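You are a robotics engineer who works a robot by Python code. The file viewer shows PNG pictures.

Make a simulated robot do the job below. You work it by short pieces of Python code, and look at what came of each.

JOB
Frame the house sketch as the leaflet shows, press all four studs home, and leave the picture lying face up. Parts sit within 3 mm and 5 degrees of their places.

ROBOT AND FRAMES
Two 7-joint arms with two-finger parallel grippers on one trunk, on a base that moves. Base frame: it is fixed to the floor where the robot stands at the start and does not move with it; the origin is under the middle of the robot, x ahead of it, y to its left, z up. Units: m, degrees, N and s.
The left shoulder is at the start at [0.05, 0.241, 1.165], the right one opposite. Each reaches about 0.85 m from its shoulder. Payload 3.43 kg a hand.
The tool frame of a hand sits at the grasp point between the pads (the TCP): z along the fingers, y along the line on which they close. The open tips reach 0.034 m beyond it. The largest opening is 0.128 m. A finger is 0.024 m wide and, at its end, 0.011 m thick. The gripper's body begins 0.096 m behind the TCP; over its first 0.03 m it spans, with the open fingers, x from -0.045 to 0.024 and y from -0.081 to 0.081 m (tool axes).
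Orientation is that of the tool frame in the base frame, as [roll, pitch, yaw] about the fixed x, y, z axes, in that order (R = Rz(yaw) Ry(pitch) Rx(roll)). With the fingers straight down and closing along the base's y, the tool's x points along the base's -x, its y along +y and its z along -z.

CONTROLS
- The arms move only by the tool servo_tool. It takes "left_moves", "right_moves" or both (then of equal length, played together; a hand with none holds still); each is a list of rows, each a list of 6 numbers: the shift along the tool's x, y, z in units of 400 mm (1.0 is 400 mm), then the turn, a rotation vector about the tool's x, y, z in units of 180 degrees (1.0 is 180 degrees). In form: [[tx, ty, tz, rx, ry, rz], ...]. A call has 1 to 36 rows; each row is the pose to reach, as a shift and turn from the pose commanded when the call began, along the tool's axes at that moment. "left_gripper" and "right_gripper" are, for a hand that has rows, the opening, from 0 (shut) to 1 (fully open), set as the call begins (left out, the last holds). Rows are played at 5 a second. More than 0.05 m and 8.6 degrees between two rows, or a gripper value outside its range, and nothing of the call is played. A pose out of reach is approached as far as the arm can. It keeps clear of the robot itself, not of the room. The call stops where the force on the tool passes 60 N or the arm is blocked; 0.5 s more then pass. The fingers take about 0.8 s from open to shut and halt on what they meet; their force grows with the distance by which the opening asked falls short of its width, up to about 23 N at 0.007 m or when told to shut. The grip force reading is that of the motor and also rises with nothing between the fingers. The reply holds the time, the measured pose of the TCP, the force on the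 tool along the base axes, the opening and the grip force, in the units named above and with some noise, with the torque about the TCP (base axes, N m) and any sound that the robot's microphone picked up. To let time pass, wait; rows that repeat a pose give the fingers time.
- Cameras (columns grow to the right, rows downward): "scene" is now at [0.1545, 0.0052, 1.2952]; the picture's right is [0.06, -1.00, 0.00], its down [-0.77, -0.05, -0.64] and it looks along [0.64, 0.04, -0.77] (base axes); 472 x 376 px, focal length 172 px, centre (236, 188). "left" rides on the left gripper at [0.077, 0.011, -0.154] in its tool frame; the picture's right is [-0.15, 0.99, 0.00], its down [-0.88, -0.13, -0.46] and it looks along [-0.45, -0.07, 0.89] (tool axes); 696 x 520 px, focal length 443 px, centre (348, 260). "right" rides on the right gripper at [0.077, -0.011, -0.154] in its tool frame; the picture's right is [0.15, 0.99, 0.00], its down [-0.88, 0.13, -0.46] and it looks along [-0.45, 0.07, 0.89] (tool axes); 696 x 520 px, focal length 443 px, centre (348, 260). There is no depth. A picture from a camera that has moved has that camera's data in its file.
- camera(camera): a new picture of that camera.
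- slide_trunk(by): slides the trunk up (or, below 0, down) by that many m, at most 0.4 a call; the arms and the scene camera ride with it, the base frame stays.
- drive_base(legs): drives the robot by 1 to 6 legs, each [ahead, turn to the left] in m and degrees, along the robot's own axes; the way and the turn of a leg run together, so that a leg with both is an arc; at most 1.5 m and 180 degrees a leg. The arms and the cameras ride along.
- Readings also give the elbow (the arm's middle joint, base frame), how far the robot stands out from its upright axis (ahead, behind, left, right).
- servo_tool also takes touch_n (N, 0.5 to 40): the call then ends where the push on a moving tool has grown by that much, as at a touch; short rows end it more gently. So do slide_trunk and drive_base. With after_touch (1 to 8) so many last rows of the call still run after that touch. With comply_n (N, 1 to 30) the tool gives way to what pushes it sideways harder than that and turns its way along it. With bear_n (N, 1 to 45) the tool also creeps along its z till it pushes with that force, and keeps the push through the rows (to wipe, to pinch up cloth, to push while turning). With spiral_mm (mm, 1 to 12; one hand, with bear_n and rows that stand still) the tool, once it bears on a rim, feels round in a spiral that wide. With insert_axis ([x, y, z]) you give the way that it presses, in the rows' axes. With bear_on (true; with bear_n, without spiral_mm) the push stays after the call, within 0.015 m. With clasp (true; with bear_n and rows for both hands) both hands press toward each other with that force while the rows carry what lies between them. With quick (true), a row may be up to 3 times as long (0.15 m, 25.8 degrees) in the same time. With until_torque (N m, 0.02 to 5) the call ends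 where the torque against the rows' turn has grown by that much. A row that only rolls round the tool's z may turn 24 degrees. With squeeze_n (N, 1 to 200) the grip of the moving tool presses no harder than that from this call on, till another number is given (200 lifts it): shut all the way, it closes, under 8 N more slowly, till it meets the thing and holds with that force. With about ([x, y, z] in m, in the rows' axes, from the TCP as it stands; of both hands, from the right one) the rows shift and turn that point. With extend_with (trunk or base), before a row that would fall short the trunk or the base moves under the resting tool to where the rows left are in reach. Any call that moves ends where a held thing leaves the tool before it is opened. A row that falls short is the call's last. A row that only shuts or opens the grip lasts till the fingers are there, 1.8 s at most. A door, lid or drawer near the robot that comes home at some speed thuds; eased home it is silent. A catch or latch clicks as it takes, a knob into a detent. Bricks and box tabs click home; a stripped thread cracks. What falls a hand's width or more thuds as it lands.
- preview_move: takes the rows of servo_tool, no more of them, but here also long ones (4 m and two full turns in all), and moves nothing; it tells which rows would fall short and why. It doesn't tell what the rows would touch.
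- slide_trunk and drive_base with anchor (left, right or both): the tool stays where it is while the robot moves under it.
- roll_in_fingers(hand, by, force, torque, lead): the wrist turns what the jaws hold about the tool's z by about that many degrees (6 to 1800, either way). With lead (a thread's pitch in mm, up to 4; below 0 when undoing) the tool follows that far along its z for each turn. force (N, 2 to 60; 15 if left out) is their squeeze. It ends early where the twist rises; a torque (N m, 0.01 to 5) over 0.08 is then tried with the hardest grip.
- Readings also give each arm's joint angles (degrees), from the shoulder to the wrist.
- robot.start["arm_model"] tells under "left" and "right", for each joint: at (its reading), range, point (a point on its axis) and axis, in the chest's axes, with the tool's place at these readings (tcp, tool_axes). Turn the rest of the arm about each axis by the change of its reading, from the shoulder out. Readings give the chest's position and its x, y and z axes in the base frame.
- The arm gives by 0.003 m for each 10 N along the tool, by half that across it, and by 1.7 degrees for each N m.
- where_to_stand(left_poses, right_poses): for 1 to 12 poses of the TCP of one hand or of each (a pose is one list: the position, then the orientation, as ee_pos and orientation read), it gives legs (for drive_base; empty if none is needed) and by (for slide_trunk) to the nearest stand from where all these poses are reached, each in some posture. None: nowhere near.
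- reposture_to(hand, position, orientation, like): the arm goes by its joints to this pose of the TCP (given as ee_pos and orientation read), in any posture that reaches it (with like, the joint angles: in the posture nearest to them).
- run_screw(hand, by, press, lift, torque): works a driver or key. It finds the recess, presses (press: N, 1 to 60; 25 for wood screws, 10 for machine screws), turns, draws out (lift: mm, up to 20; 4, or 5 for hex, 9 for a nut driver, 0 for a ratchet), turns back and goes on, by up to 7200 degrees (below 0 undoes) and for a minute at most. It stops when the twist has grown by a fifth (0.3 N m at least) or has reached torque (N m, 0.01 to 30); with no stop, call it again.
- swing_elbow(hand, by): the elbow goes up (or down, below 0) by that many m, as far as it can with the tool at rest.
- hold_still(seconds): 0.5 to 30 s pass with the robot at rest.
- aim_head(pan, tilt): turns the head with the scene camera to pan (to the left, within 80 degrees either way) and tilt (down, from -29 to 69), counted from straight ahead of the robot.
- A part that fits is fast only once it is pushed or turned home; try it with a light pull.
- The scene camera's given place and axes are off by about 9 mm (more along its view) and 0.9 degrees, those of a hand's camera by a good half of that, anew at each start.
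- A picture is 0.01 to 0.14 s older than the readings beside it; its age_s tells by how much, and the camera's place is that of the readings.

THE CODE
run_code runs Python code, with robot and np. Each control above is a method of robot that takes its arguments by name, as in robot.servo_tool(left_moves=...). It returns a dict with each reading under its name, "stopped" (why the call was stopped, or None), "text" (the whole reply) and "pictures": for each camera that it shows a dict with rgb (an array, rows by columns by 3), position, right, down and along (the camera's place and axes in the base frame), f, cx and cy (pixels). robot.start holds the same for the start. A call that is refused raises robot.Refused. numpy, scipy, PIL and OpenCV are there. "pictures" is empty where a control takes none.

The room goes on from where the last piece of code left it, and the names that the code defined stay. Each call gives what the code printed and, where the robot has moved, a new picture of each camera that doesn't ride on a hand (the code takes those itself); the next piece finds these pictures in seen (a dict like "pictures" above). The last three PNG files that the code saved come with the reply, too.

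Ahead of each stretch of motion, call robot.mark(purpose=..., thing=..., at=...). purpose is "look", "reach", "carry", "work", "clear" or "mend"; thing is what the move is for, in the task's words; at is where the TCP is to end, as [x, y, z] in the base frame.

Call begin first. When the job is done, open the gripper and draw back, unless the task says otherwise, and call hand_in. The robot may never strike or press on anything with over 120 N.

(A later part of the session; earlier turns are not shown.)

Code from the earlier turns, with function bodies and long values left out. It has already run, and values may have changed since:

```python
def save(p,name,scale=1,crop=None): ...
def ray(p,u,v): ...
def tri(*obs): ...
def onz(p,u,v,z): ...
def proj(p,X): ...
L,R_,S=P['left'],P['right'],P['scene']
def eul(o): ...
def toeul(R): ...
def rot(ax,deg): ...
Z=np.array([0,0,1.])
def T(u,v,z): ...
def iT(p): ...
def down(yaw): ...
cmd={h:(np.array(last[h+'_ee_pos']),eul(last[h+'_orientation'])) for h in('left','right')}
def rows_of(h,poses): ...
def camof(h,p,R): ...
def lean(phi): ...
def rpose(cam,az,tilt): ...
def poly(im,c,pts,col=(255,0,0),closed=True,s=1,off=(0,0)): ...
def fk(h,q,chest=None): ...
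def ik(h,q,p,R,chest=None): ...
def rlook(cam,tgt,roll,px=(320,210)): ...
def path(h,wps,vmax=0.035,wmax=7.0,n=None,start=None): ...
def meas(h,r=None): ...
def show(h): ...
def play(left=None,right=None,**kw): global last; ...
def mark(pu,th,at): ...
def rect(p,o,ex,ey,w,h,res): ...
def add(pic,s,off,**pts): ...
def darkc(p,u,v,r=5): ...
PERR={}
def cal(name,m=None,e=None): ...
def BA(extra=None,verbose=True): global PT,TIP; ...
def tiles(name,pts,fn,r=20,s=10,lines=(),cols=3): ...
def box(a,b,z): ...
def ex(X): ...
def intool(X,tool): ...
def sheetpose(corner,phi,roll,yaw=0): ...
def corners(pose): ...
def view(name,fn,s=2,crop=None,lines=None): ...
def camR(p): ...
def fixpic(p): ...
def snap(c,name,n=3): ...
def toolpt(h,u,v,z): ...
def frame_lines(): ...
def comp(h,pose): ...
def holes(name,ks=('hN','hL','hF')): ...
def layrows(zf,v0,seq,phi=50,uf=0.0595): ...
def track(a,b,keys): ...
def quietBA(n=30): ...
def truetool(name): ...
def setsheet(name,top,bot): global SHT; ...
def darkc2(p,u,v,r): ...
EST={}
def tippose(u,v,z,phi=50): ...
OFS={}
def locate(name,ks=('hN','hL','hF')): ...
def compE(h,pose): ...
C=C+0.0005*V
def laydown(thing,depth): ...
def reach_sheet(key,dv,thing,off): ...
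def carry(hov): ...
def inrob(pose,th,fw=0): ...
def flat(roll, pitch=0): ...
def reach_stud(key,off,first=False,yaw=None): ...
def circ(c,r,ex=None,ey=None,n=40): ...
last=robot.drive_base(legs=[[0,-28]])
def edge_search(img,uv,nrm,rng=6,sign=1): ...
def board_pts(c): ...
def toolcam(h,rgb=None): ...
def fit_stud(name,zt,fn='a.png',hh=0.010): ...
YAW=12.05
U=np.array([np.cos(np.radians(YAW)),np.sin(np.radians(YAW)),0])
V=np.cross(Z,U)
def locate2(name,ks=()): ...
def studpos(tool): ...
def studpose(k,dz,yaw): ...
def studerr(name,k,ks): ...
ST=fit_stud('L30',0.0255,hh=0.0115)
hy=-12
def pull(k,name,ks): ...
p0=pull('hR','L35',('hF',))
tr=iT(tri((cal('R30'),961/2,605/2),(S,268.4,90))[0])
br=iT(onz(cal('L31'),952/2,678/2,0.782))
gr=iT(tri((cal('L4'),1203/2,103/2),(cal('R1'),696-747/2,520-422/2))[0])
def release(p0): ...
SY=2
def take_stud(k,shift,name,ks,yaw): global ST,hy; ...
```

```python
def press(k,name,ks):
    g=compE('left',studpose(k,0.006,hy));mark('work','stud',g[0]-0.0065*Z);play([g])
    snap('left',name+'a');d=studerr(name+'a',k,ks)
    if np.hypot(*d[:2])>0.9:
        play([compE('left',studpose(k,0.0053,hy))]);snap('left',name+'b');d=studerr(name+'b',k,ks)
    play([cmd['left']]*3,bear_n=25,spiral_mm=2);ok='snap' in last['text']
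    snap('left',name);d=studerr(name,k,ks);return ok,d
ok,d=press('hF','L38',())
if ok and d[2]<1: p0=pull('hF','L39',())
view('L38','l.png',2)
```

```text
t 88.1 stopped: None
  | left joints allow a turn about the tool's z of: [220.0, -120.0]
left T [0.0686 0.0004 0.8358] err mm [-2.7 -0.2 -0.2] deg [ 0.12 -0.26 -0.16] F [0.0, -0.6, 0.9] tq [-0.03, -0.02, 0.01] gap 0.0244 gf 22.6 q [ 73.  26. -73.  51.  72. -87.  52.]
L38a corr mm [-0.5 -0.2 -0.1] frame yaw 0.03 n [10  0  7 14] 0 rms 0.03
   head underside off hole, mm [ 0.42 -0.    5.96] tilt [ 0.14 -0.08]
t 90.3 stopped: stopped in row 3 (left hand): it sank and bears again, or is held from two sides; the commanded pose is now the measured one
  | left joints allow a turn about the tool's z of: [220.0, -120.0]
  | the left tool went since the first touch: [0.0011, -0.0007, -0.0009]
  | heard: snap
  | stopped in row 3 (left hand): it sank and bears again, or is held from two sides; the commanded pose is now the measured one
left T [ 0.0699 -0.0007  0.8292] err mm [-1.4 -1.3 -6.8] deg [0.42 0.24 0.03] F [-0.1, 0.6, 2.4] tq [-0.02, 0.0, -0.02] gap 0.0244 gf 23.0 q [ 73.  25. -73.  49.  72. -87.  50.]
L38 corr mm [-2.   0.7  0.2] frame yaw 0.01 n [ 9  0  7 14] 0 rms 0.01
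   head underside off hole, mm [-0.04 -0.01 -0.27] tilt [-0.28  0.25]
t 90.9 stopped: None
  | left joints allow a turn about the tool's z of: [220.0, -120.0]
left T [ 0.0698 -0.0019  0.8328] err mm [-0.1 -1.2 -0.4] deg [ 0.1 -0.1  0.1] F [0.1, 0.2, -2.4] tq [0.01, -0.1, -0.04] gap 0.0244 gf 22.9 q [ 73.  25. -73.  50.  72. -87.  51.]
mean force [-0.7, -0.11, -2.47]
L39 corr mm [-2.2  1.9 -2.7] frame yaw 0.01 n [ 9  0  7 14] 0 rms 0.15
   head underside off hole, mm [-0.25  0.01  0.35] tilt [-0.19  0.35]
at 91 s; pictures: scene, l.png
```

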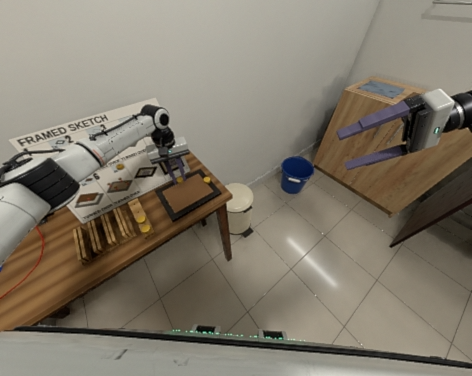

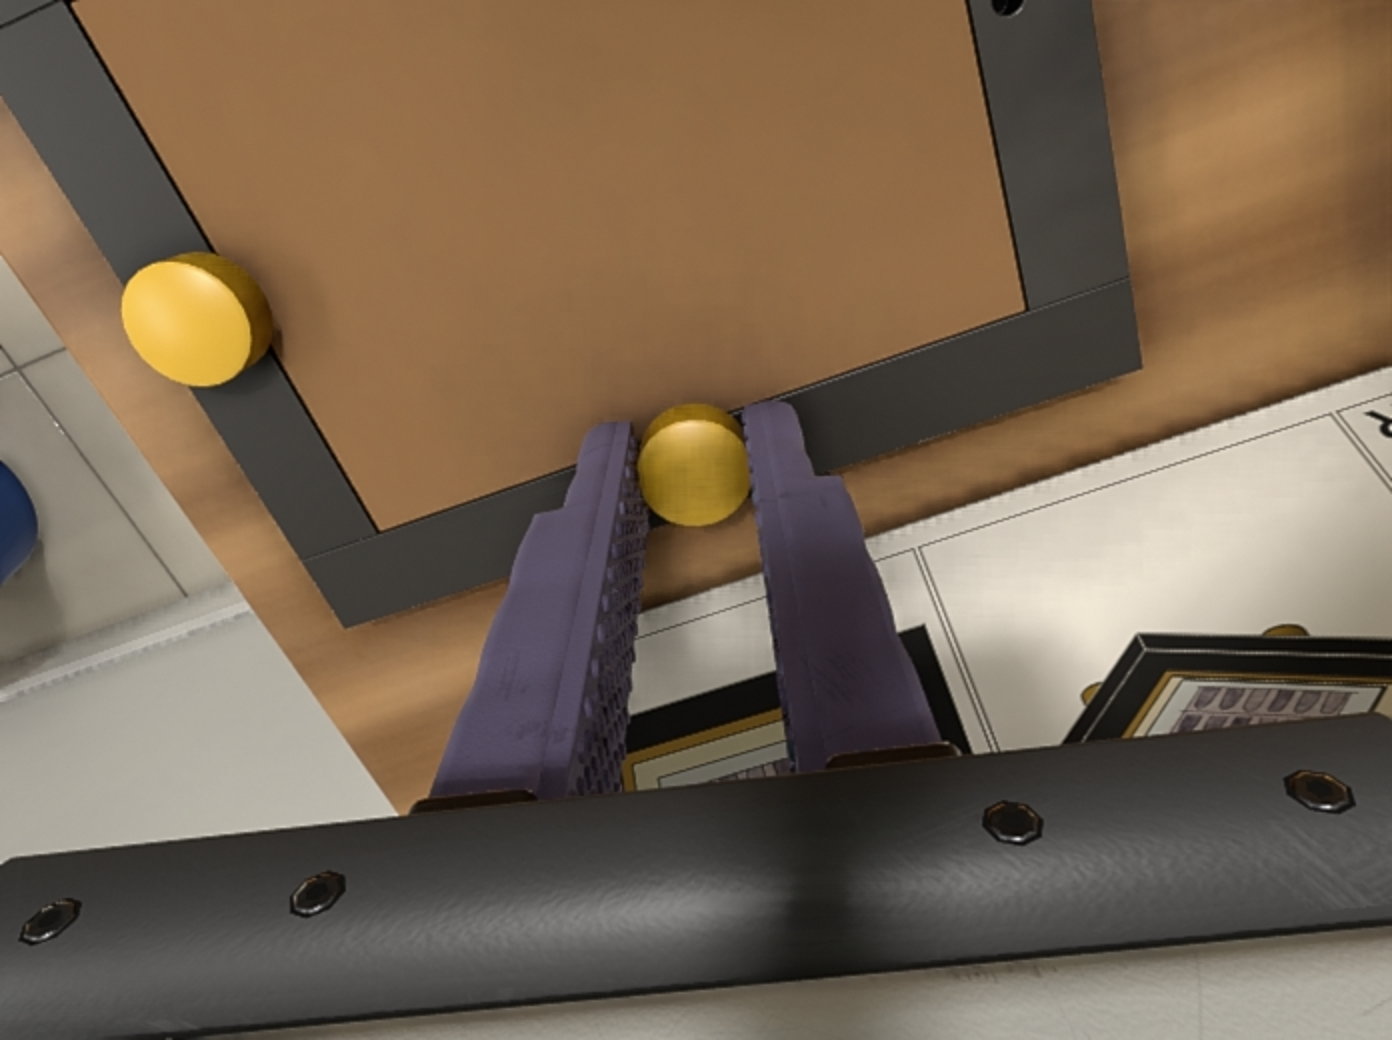

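```python
release(p0)
X=reach_stud('s2',(0.0,-0.0005,-0.0008))
snap('left','L40');locate2('L40',('hL',));PERR.pop('L40');view('L40','l.png',2,lines=[(circ(PT[k],0.013),(255,0,0)) for k in('s2','s1')])
zs=(meas('left')[0][2]+EST['left'][0][2])/2-0.8048;s_=fit_stud('L40',zs,hh=0.0115);print(zs)
```

```text
t 91.4 stopped: None
  | left joints allow a turn about the tool's z of: [220.0, -120.0]
left T [0.0709 0.0001 0.8293] err mm [1.  0.7 0.1] deg [-0.   0.2 -0.1] F [0.5, 1.1, 2.7] tq [0.04, 0.09, 0.0] gap 0.0244 gf 22.7 q [ 73.  25. -73.  48.  72. -87.  50.]
t 92.4 stopped: None
  | left joints allow a turn about the tool's z of: [220.0, -120.0]
left T [ 0.0712 -0.0019  0.8289] err mm [ 1.3 -1.2 -0.3] deg [-0.1  0.1 -0.1] F [1.0, -0.2, 1.7] tq [-0.06, -0.04, -0.01] gap 0.0425 gf 0.2 q [ 72.  25. -73.  48.  72. -87.  50.]
t 95.0 stopped: None
  | left joints allow a turn about the tool's z of: [240.0, -100.0]
left T [-0.0184  0.1852  0.8291] err mm [-0.1  2.5 -1.3] deg [-0.11  0.3  -0.1 ] F [-0.4, 0.0, -0.1] tq [0.0, -0.01, -0.02] gap 0.0425 gf 0.1 q [ 58.  65. -69. 105.  76. -85.  68.]
want [-0.0183  0.1822  0.8296]
L40 corr mm [-2.6 -0.1  0.1] frame yaw -0.11 n [0 8 7 0] 1 rms 0.05
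stud in tool mm [-0.23 -2.52 12.71] rms 0.05
0.024351473960957604
at 95 s; pictures: scene, l.png, a.png
```

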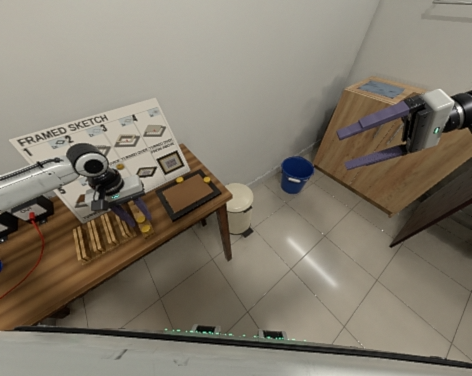

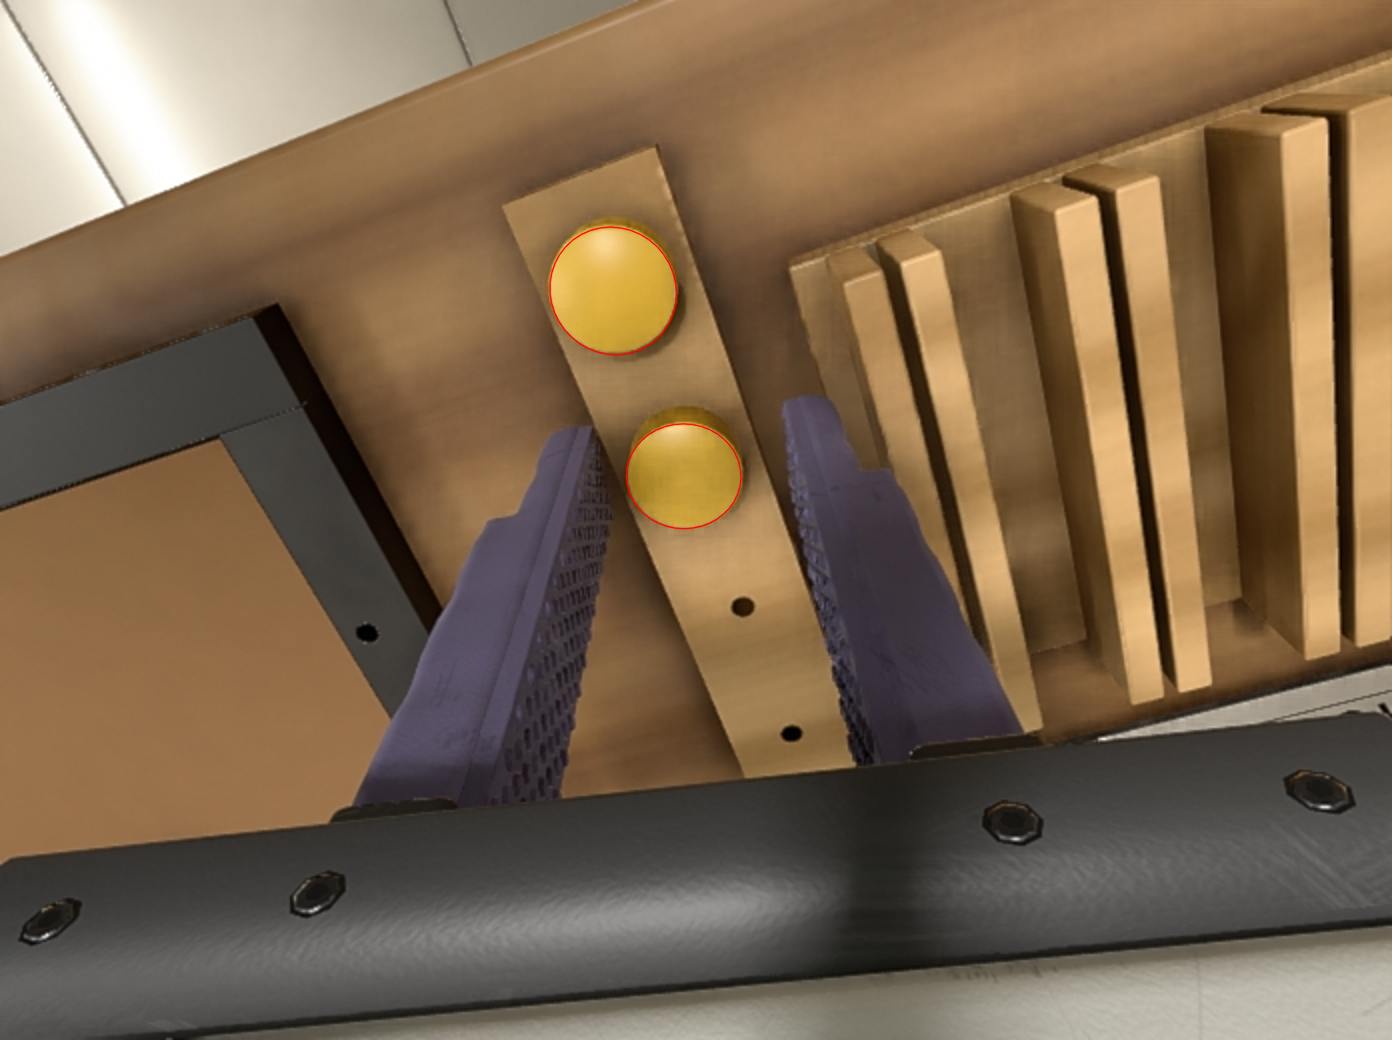

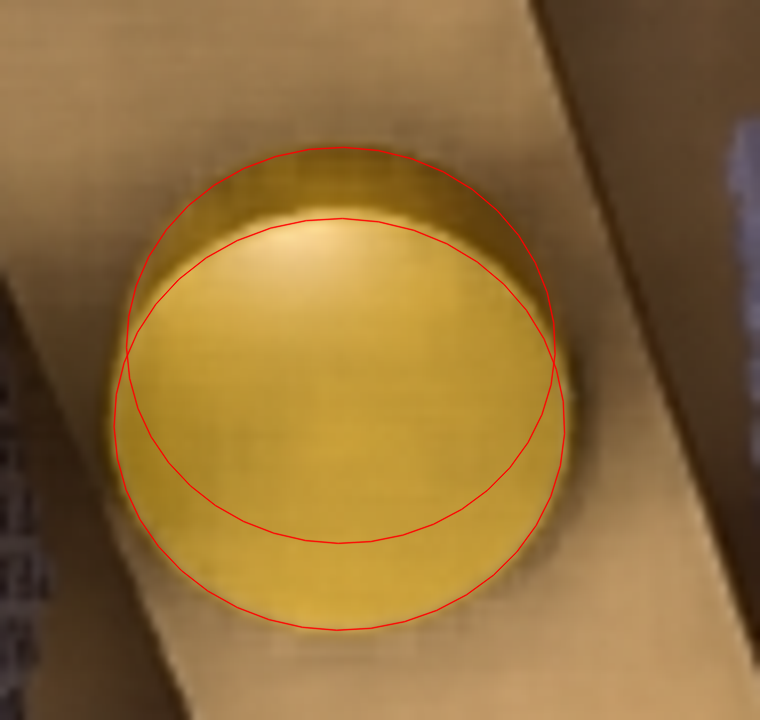

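```python
OFS['left']=(OFS['left'][0]+0.0025*V,OFS['left'][1])
take_stud('hL',(0.0,-0.0023,0.0005),'L41',('hN',),2)
```

```text
t 96.5 stopped: None
  | left joints allow a turn about the tool's z of: [240.0, -100.0]
left T [-0.0182  0.1803  0.8291] err mm [ 0.1 -0.1 -1.8] deg [-0.11  0.3  -0.1 ] F [-0.1, -0.1, 0.0] tq [0.01, 0.03, 0.01] gap 0.0246 gf 23.0 q [ 58.  65. -69. 105.  75. -85.  68.]
stud in tool mm [ 0.95 -0.2  12.72] rms 0.05
t 98.5 stopped: None
  | left joints allow a turn about the tool's z of: [240.0, -100.0]
left T [0.0038 0.0877 0.8393] err mm [ 0.1 -0.2 -0.5] deg [0.27 0.09 0.02] F [-0.5, 0.2, 0.5] tq [0.0, 0.03, -0.02] gap 0.0246 gf 22.9 q [ 65.  47. -71.  89.  73. -90.  69.]
stud in tool mm [ 1.02 -0.07 12.94] rms 0.05
L41 corr mm [-3.1  1.3 -0. ] frame yaw 0.15 n [ 6 14  7  9] 1 rms 0.09
   head underside off hole, mm [-0.26  1.52  9.67] tilt [0.13 0.26]
at 99 s; pictures: scene, a.png, l.png
```

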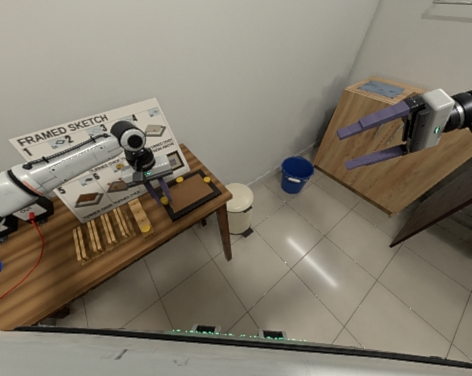

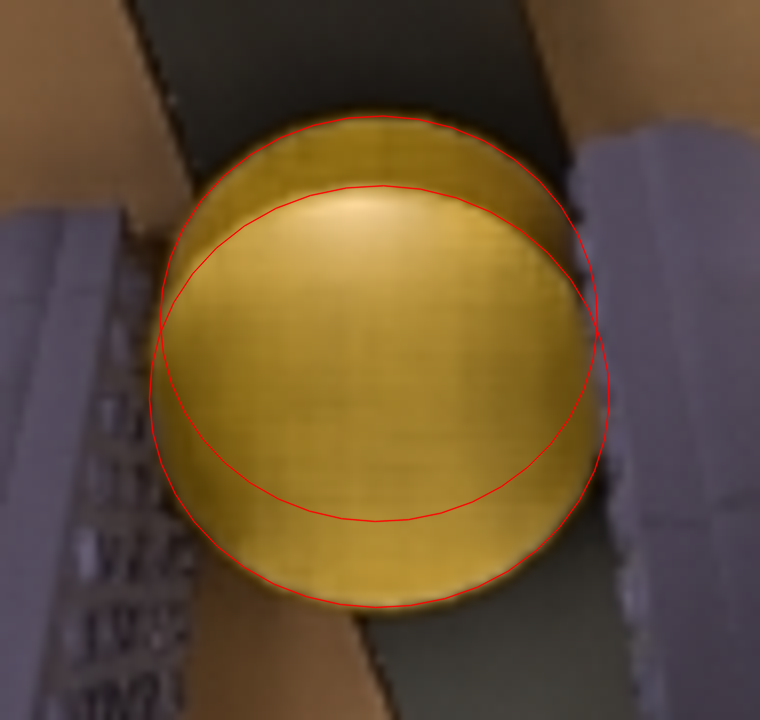

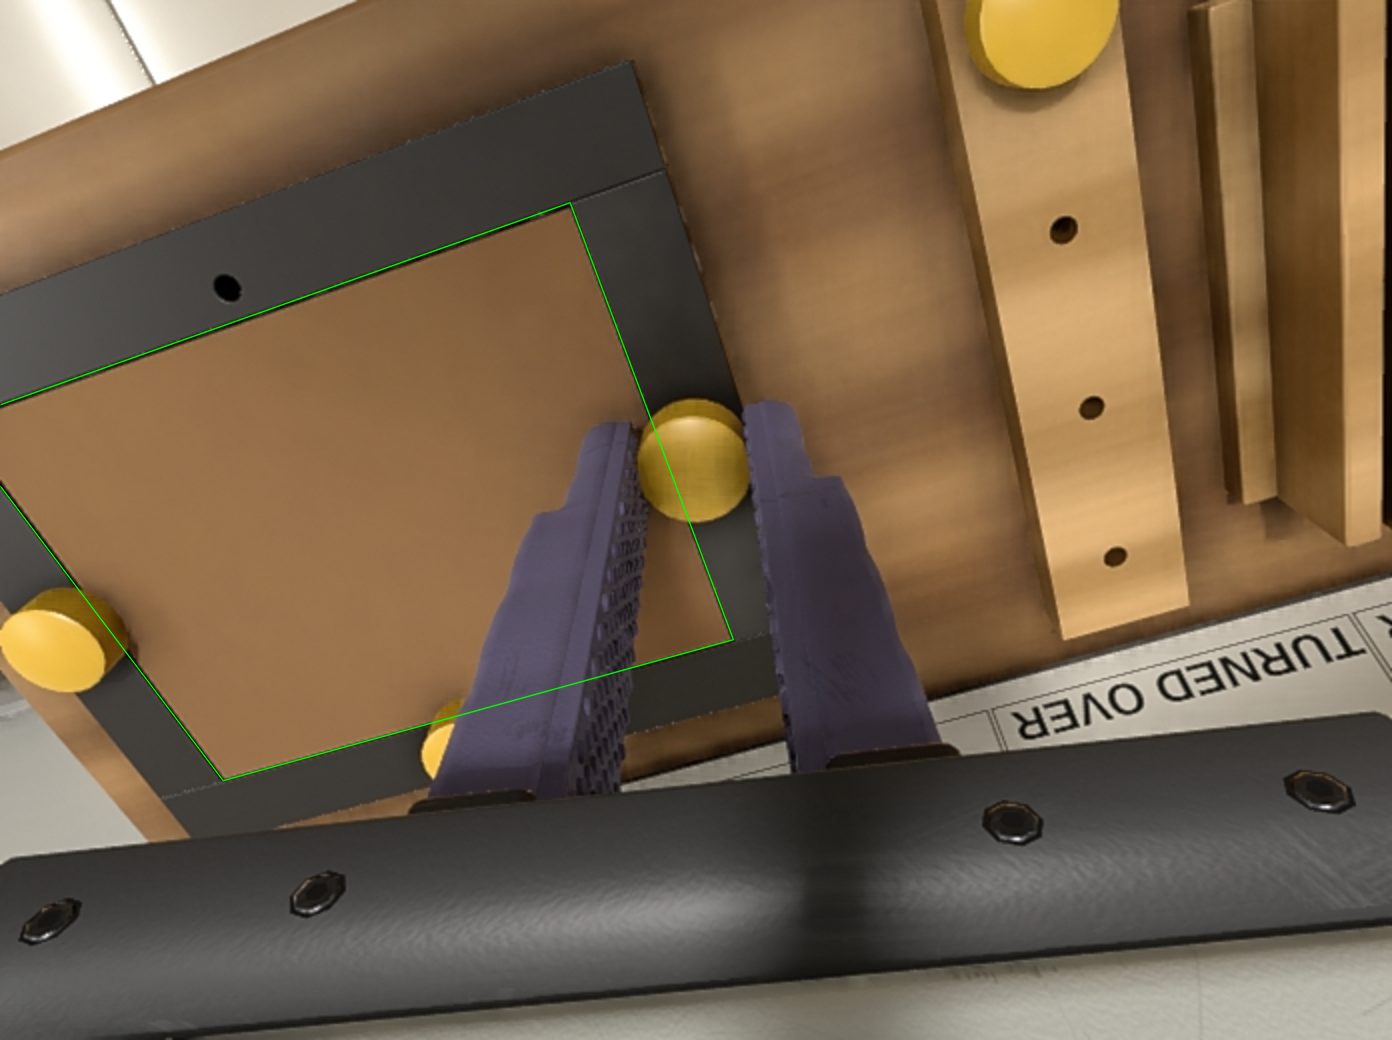

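```python
C0=C.copy();C=C+0.0028*U-0.001*V
studerr('L41','hL',('hN',))
ok,d=press('hL','L42',('hN',))
if ok and d[2]<1: p0=pull('hL','L43',('hN',))
view('L42','l.png',1.5)
```

```text
L41 corr mm [-0.3  0.3 -0. ] frame yaw 0.15 n [ 6 14  7  9] 1 rms 0.09
   head underside off hole, mm [-0.26  1.53  9.67] tilt [0.13 0.26]
t 99.2 stopped: None
  | left joints allow a turn about the tool's z of: [240.0, -100.0]
left T [0.0007 0.0861 0.8349] err mm [-0.5 -1.4 -1.2] deg [ 0.04  0.3  -0.2 ] F [0.4, -0.7, -0.6] tq [-0.01, -0.03, 0.02] gap 0.0246 gf 22.8 q [ 65.  47. -71.  88.  73. -90.  68.]
L42a corr mm [0.9 1.4 1.2] frame yaw 0.18 n [ 6 14  7  9] 1 rms 0.08
   head underside off hole, mm [ 0.44 -0.3   6.45] tilt [-0.19 -0.18]
t 101.1 stopped: stopped in row 3 (left hand): it sank and bears again, or is held from two sides; the commanded pose is now the measured one
  | left joints allow a turn about the tool's z of: [240.0, -120.0]
  | the left tool went since the first touch: [0.0005, 0.0, -0.0011]
  | heard: snap
  | stopped in row 3 (left hand): it sank and bears again, or is held from two sides; the commanded pose is now the measured one
left T [0.0025 0.0876 0.83  ] err mm [ 1.3  0.  -6.1] deg [-0.25  0.09 -0.3 ] F [0.4, 0.2, 2.3] tq [0.01, 0.03, 0.0] gap 0.0246 gf 22.9 q [ 64.  47. -70.  88.  73. -89.  68.]
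L42 corr mm [-1.4  0.5 -0.1] frame yaw -0.04 n [ 6 13  7  8] 1 rms 0.07
   head underside off hole, mm [0.05 0.15 0.28] tilt [-0.01 -0.42]
t 102.0 stopped: None
  | left joints allow a turn about the tool's z of: [240.0, -120.0]
left T [0.0028 0.088  0.8308] err mm [ 0.3  0.4 -3.2] deg [ 0.2   0.11 -0.1 ] F [-0.7, 0.1, -1.8] tq [0.18, 0.0, -0.05] gap 0.0246 gf 23.2 q [ 64.  47. -70.  88.  73. -89.  68.]
mean force [-0.13, 0.17, -1.91]
L43 corr mm [-1.7  0.   0.5] frame yaw 0.04 n [ 6 13  7  8] 1 rms 0.13
   head underside off hole, mm [0.05 0.3  1.69] tilt [-0.04 -0.18]
at 102 s; pictures: scene, l.png
```

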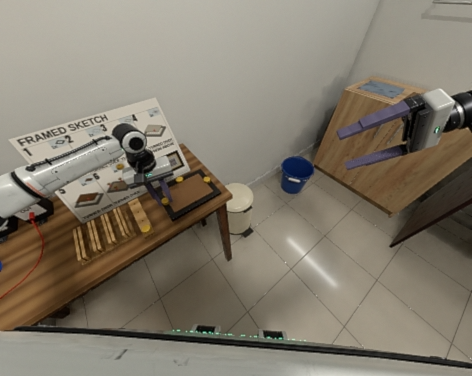

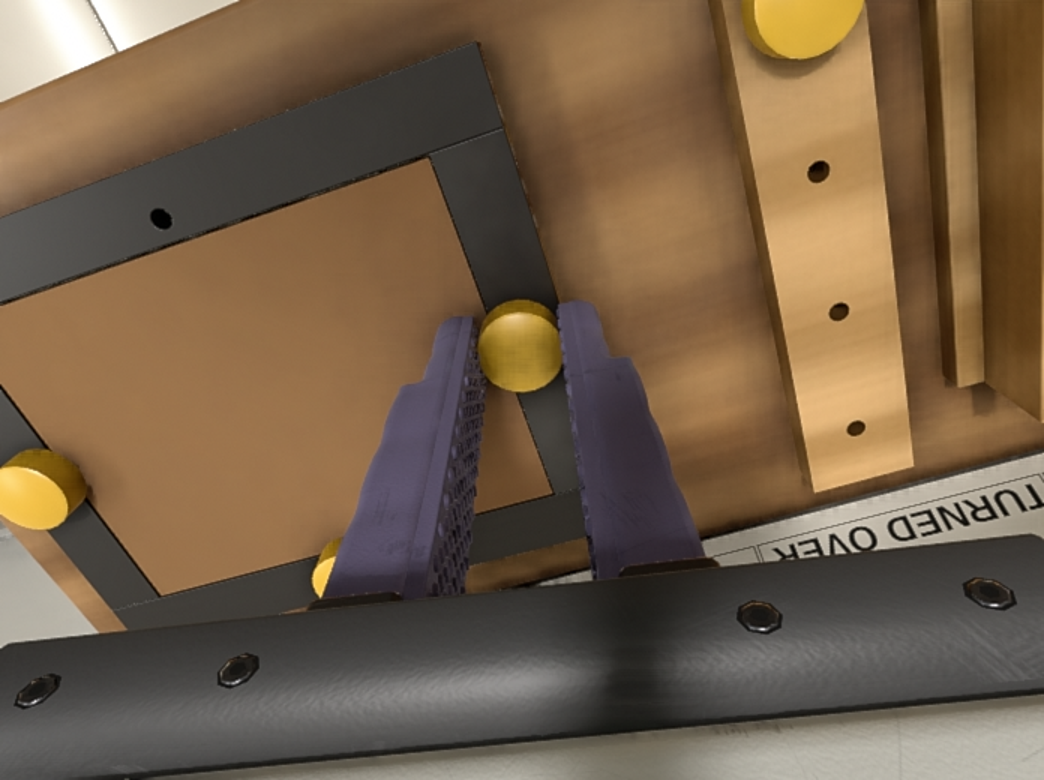

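```python
release(p0)
X=reach_stud('s1',(0.0005,0.0015,-0.0015))
snap('left','L44');locate2('L44',());PERR.pop('L44');view('L44','l.png',1.5,lines=[(circ(PT[k],0.013),(255,0,0)) for k in('s1',)])
zs=(meas('left')[0][2]+EST['left'][0][2])/2-0.8048;s_=fit_stud('L44',zs,hh=0.0115);print(zs)
```

```text
t 102.6 stopped: None
  | left joints allow a turn about the tool's z of: [240.0, -120.0]
left T [0.0016 0.0887 0.8305] err mm [-0.9  1.1  0.5] deg [0. 0. 0.] F [-0.8, 0.8, 2.0] tq [0.02, 0.02, 0.02] gap 0.0246 gf 22.8 q [ 64.  47. -70.  88.  73. -89.  68.]
t 103.4 stopped: None
  | left joints allow a turn about the tool's z of: [240.0, -120.0]
left T [0.0028 0.0872 0.828 ] err mm [ 0.3 -0.4 -2. ] deg [-0.   0.1 -0. ] F [-0.1, -0.4, -0.2] tq [0.0, -0.01, -0.03] gap 0.0426 gf 0.0 q [ 64.  47. -70.  88.  73. -89.  68.]
t 105.7 stopped: None
  | left joints allow a turn about the tool's z of: [250.0, -90.0]
left T [-0.0666  0.1822  0.8288] err mm [-1.   1.1 -2.3] deg [-0.31  0.19 -0.1 ] F [-1.0, 0.4, 0.1] tq [0.01, -0.01, 0.01] gap 0.0426 gf 0.1 q [ 57.  66. -70. 114.  74. -85.  77.]
want [-0.0651  0.1826  0.8296]
L44 corr mm [-1.1 -0.9  0. ] frame yaw -0.06 n [0 8 5 0] 0 rms 0.03
stud in tool mm [-1.09  0.34 12.74] rms 0.03
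0.024002076911040837
at 106 s; pictures: scene, l.png, a.png
```

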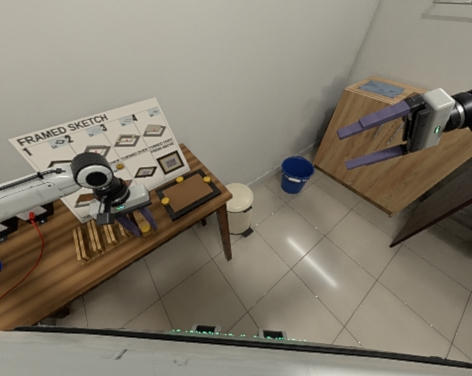

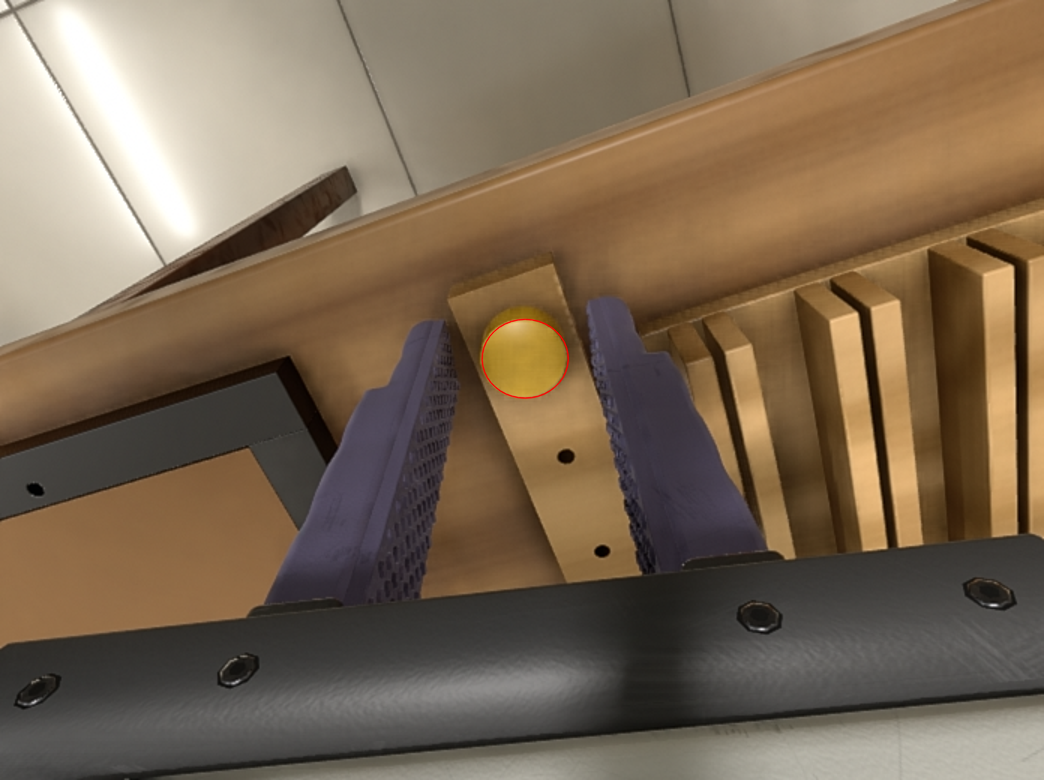

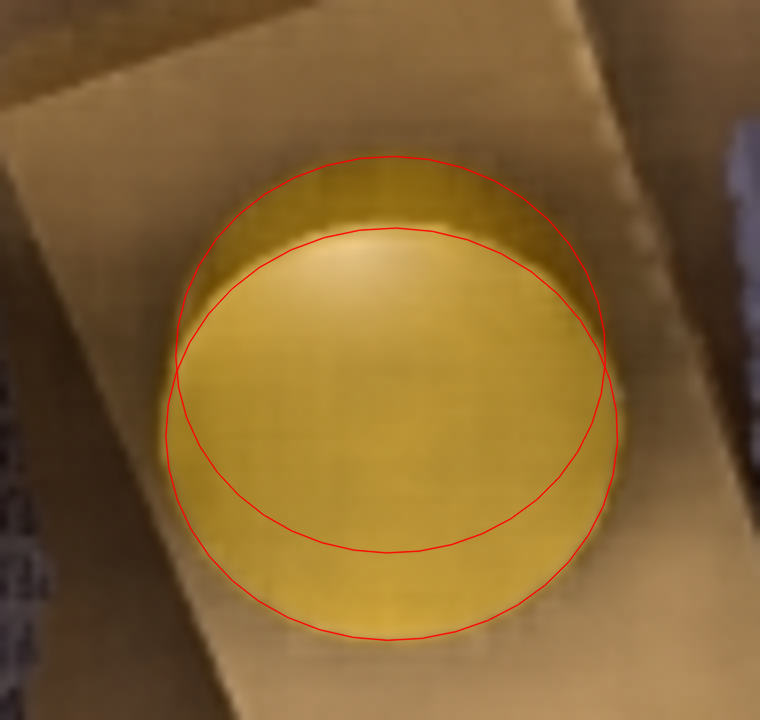

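```python
locate2('L44',('hN',))
take_stud('hN',(0.0008,0.0003,0.001),'L45',(),6)
```

```text
L44 corr mm [-0.9 -0.8  0.1] frame yaw 0.08 n [0 8 5 0] 1 rms 0.04
t 106.6 stopped: None
  | left joints allow a turn about the tool's z of: [250.0, -90.0]
left T [-0.0651  0.1813  0.8295] err mm [-0.3 -0.1 -2.6] deg [-0.31  0.19 -0.1 ] F [0.0, -0.9, 0.2] tq [-0.01, -0.02, -0.02] gap 0.0246 gf 23.2 q [ 57.  66. -70. 114.  74. -85.  77.]
stud in tool mm [-0.06 -0.28 12.75] rms 0.03
t 109.4 stopped: None
  | left joints allow a turn about the tool's z of: [260.0, -90.0]
left T [-0.0674  0.0009  0.8407] err mm [-1.5  0.9 -0.4] deg [-0.    0.32 -0.03] F [-0.7, 1.0, -0.2] tq [-0.04, 0.0, 0.01] gap 0.0246 gf 23.7 q [ 67.  32. -72.  86.  70. -94.  85.]
stud in tool mm [ 0.04 -0.17 12.92] rms 0.04
L45 corr mm [ 0.3  0.4 -0.2] frame yaw -0.15 n [ 0  7 11  4] 0 rms 0.03
   head underside off hole, mm [ 0.56  1.4  10.6 ] tilt [-0.04  0.27]
at 109 s; pictures: scene, a.png, l.png
```

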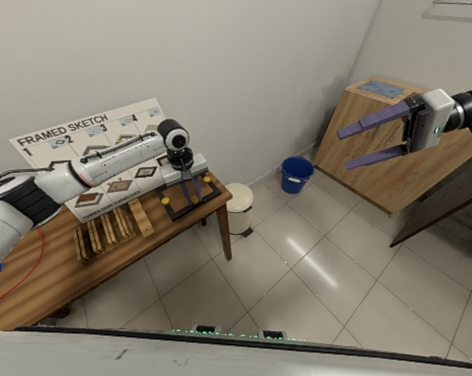

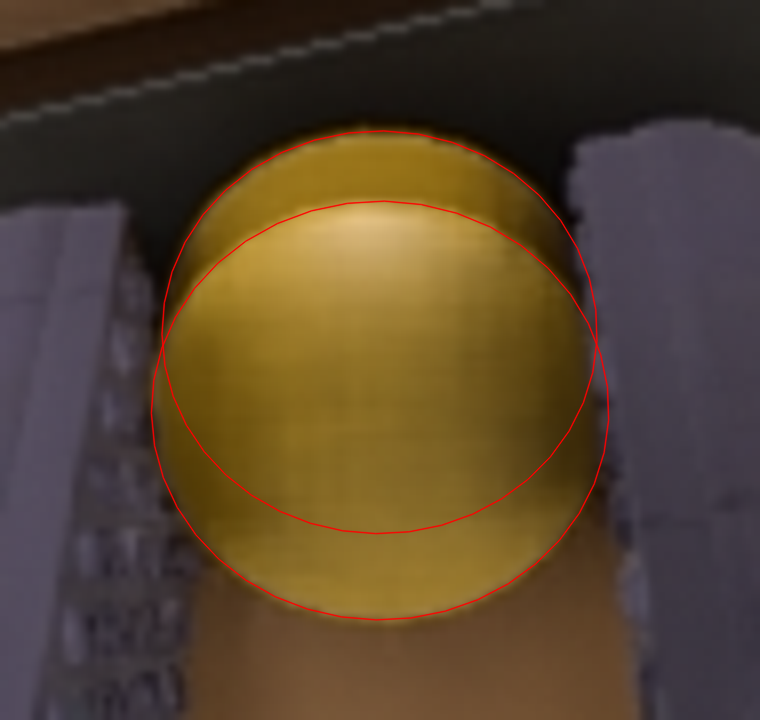

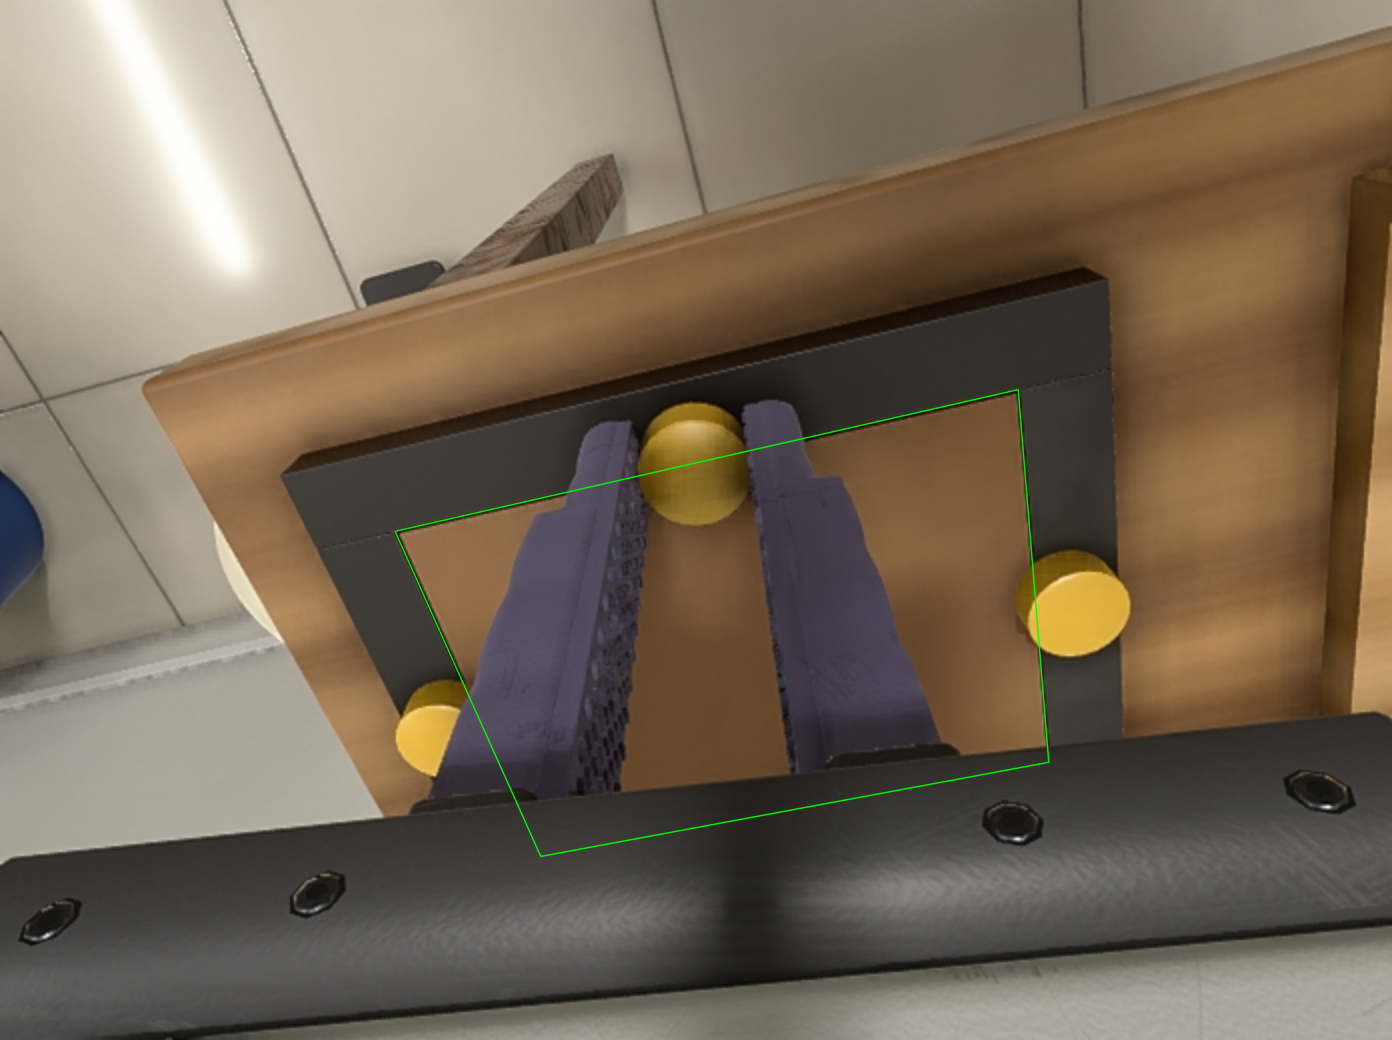

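```python
ok,d=press('hN','L46',())
if ok and d[2]<1: p0=pull('hN','L47',())
view('L46','l.png',1.5)
c=cal('L45');print('table',[iT(onz(c,u/2,v/2,.7805)) for u,v in[(143,388),(600,258),(1000,150),(280,630)]])
```

```text
t 110.1 stopped: None
  | left joints allow a turn about the tool's z of: [260.0, -90.0]
left T [-0.0655  0.0004  0.8343] err mm [ 1.   1.6 -2.2] deg [0.25 0.41 0.29] F [-0.4, 0.9, -0.4] tq [0.02, 0.01, -0.02] gap 0.0246 gf 22.6 q [ 66.  32. -72.  86.  70. -93.  84.]
L46a corr mm [-2.7 -0.6  0.8] frame yaw -0.12 n [ 0  7 10  3] 0 rms 0.04
   head underside off hole, mm [-0.49 -0.2   5.15] tilt [-0.    0.26]
t 112.0 stopped: stopped in row 3 (left hand): it sank and bears again, or is held from two sides; the commanded pose is now the measured one
  | left joints allow a turn about the tool's z of: [260.0, -90.0]
  | the left tool went since the first touch: [0.0009, -0.0004, -0.0009]
  | heard: snap
  | stopped in row 3 (left hand): it sank and bears again, or is held from two sides; the commanded pose is now the measured one
left T [-0.0649 -0.0012  0.8304] err mm [ 1.6 -0.  -6.1] deg [-0.02  0.18  0.39] F [-1.1, -0.8, 1.8] tq [-0.01, 0.01, 0.03] gap 0.0246 gf 22.9 q [ 66.  32. -72.  85.  69. -92.  84.]
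L46 corr mm [-2.8  1.4 -0.2] frame yaw 0.07 n [0 7 9 3] 0 rms 0.05
   head underside off hole, mm [-0.06  0.04  0.27] tilt [ 0.03 -0.02]
t 112.7 stopped: None
  | left joints allow a turn about the tool's z of: [260.0, -90.0]
left T [-0.0662 -0.0007  0.8314] err mm [-1.2  0.6 -3. ] deg [-0.03  0.3  -0.1 ] F [-1.1, 0.2, -1.7] tq [-0.05, 0.09, 0.0] gap 0.0246 gf 22.5 q [ 66.  32. -72.  86.  70. -93.  84.]
mean force [-0.05, -0.63, -2.15]
L47 corr mm [-1.5  0.9 -0.8] frame yaw -0.12 n [0 7 9 3] 0 rms 0.05
   head underside off hole, mm [-0.15  0.05  0.7 ] tilt [-0.3   0.01]
table [array([-0.1092, -0.1334,  0.7805]), array([-0.1126, -0.0108,  0.7805]), array([-0.114 ,  0.0848,  0.7805]), array([-0.0327, -0.1321,  0.7805])]
at 113 s; pictures: scene, l.png
```

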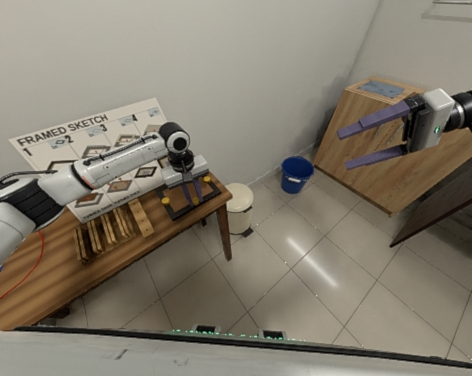

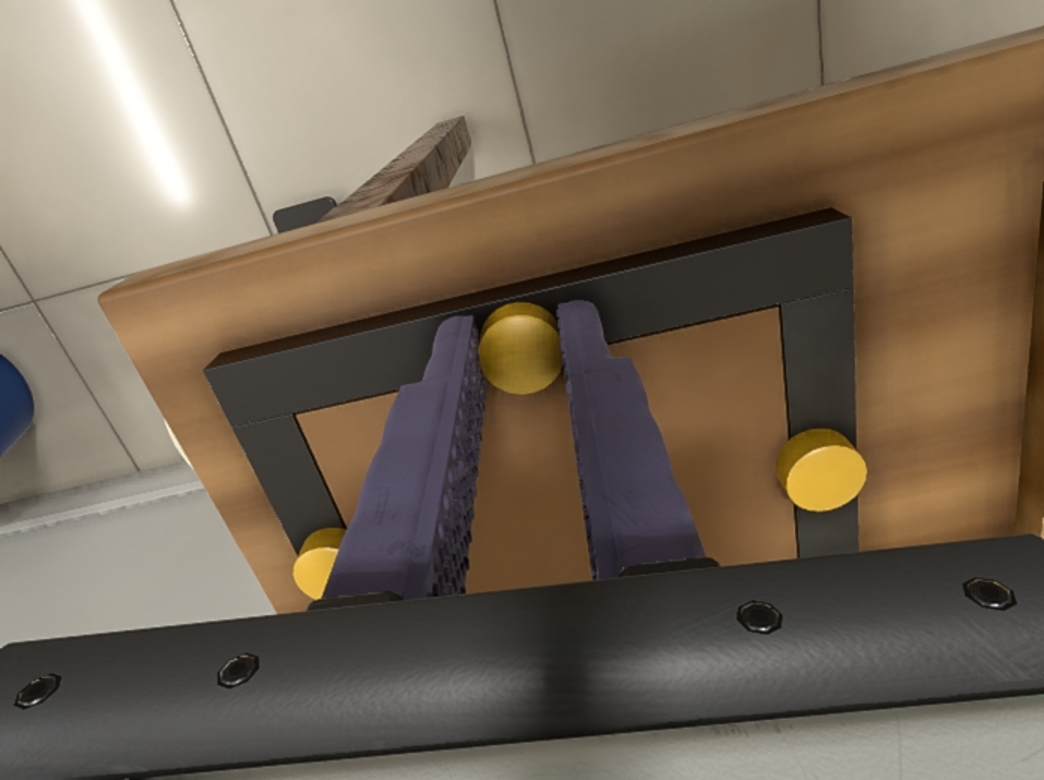

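```python
tc=toolcam('left')
for u,v in[(630,422),(583,442),(568,500),(533,516),(500,600),(440,795)]:
    o,d=ray(tc,u/2,v/2);print((o+d*(0.011-o[0])/d[0])+[0,0.0123,0],end=' ')
print()
UE=-0.148  # near edge of the frame once drawn out
lpark=(T(-0.13,0.27,1.02),rot(U,-18)@down(YAW-50))
grasp=(T(UE+0.028-0.034,-0.030,0.787),flat(0))
pre=(grasp[0]-0.055*U,grasp[1])
def flip_path(g,v1=0.03):
    out=[(g[0]+h*Z,g[1]) for h in(0.006,0.018)]
    u0,v0,z0=iT(g[0]);n=24
    w=np.ones(n);w[0]=w[-1]=0.4;w[1]=w[-2]=0.8
    for r in np.cumsum(w)/w.sum()*180:
        s=r/180;out.append((T(u0+0.03*s**3,v0+(v1-v0)*s,z0+0.03+0.025*s+0.07*np.sin(np.radians(r))),rot(V,3*s**3)@rot(U,r)@g[1]))
    return out
pr=path('right',[(pre[0]-0.03*U+0.03*Z-0.03*V,rot(Z,6)@flat(0,4)),pre])
seq=pr+[grasp]+flip_path(grasp)[1::2]+[(T(-0.085,0.03,0.815),flat(180,6)),(T(-0.11,0.03,0.825),flat(180,32))]
print(len(pr),len(seq));print(np.array([iT(a[0]) for a in pr]).round(3))
r=robot.preview_move(right_moves=rows_of('right',seq),left_moves=rows_of('left',[lpark]*len(seq)));print(r['text'])
q=last['right_joint angles']
for a in seq:
    q,n=ik('right',q,*inrob(a,-28.2));print(q.round(),round(n,4),fk('right',q)[2][3].round(2))
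```

```text
[ 0.011  -0.0015  0.0344] [ 0.011  -0.0115  0.0255] [ 0.011  -0.0111 -0.0044] [ 0.011  -0.0171 -0.0096] [ 0.011  -0.0177 -0.0391] [ 0.011  -0.0163 -0.0815] 
15 31
[[-0.351 -0.338  1.038]
 [-0.348 -0.315  1.022]
 [-0.344 -0.289  1.003]
 [-0.338 -0.262  0.984]
 [-0.331 -0.237  0.965]
 [-0.322 -0.211  0.945]
 [-0.311 -0.187  0.926]
 [-0.3   -0.163  0.907]
 [-0.288 -0.139  0.887]
 [-0.275 -0.116  0.867]
 [-0.261 -0.094  0.847]
 [-0.247 -0.071  0.827]
 [-0.231 -0.05   0.808]
 [-0.216 -0.036  0.794]
 [-0.209 -0.03   0.787]]
right hand would fall short: row 27, 28, 29, 30, 31 (row 27: joint 5 at its end (1 is at the shoulder); short by 0.004 m and 84.0 degrees; another posture of the arm reaches the last pose; with extend_with the robot looks for a place from which the rows are in reach)
[  60.   59.  -45.   78.  -54.   86. -171.] 0.0002 [ 0.2 -0.5  1.1]
[  54.   63.  -44.   86.  -52.   78. -168.] 0.0001 [ 0.18 -0.51  1.09]
[  47.   66.  -44.   94.  -49.   67. -167.] 0.0 [ 0.16 -0.52  1.08]
[  40.   68.  -44.  101.  -48.   57. -166.] 0.0 [ 0.14 -0.52  1.08]
[  34.   69.  -44.  107.  -48.   46. -166.] 0.0 [ 0.13 -0.52  1.07]
[  29.   68.  -46.  112.  -49.   36. -166.] 0.0 [ 0.12 -0.52  1.06]
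[  25.   66.  -48.  115.  -51.   26. -167.] 0.0 [ 0.12 -0.52  1.05]
[  22.   63.  -51.  117.  -54.   17. -168.] 0.0 [ 0.12 -0.51  1.03]
[  18.   58.  -53.  117.  -57.    8. -169.] 0.0 [ 0.12 -0.49  1.  ]
[  14.   51.  -55.  116.  -59.    2. -172.] 0.0001 [ 0.11 -0.47  0.97]
[   8.   43.  -52.  113.  -67.   -2. -172.] 0.0001 [ 0.09 -0.44  0.93]
[  -3.   30.  -43.  108.  -79.    2. -172.] 0.0002 [ 0.05 -0.38  0.89]
[ -18.    1.  -20.  102.  -90.   24. -172.] 0.0771 [-0.03 -0.24  0.87]
[ -22.  -14.  -11.   96.  -90.   34. -172.] 0.1552 [-0.04 -0.16  0.88]
[ -22.  -21.   -7.   93.  -90.   38. -172.] 0.1892 [-0.04 -0.13  0.89]
[ -13.  -23.   -8.   84.  -90.   34. -172.] 0.1964 [ 0.   -0.12  0.89]
[ -13.  -18.  -14.   88.  -90.   28. -172.] 0.1636 [ 0.   -0.14  0.88]
[ -10.   -7.  -28.   93.  -90.   13. -172.] 0.0471 [ 0.01 -0.2   0.86]
[ -11.   -8.  -28.   97. -106.   14. -150.] 0.0 [ 0.01 -0.19  0.86]
[ -16.  -16.  -22.  101. -115.   23. -133.] 0.0 [-0.01 -0.15  0.88]
[ -19.  -23.  -19.  103. -120.   29. -119.] 0.0002 [-0.02 -0.11  0.89]
[ -19.  -23.  -21.  105. -125.   28.  -98.] 0.0002 [-0.02 -0.11  0.89]
[ -19.  -23.  -22.  106. -127.   27.  -79.] 0.0002 [-0.03 -0.11  0.9 ]
[ -19.  -23.  -23.  105. -129.   26.  -62.] 0.0002 [-0.03 -0.11  0.9 ]
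[ -19.  -23.  -24.  104. -128.   25.  -47.] 0.0002 [-0.03 -0.11  0.9 ]
[ -18.  -23.  -24.  101. -126.   24.  -33.] 0.0002 [-0.02 -0.11  0.89]
[ -18.  -23.  -24.   98. -123.   22.  -21.] 0.0002 [-0.02 -0.11  0.89]
[ -16.  -23.  -24.   94. -119.   20.   -9.] 0.0002 [-0.01 -0.11  0.89]
[ -16.  -23.  -24.   92. -116.   19.   -3.] 0.0002 [-0.01 -0.11  0.89]
[  -6.  -23.  -25.   80. -117.   13.    2.] 0.0002 [ 0.04 -0.11  0.89]
[  -2.  -20.  -36.  100. -164.   52.   79.] 0.1479 [ 0.06 -0.12  0.88]
at 113 s; pictures: scene
```

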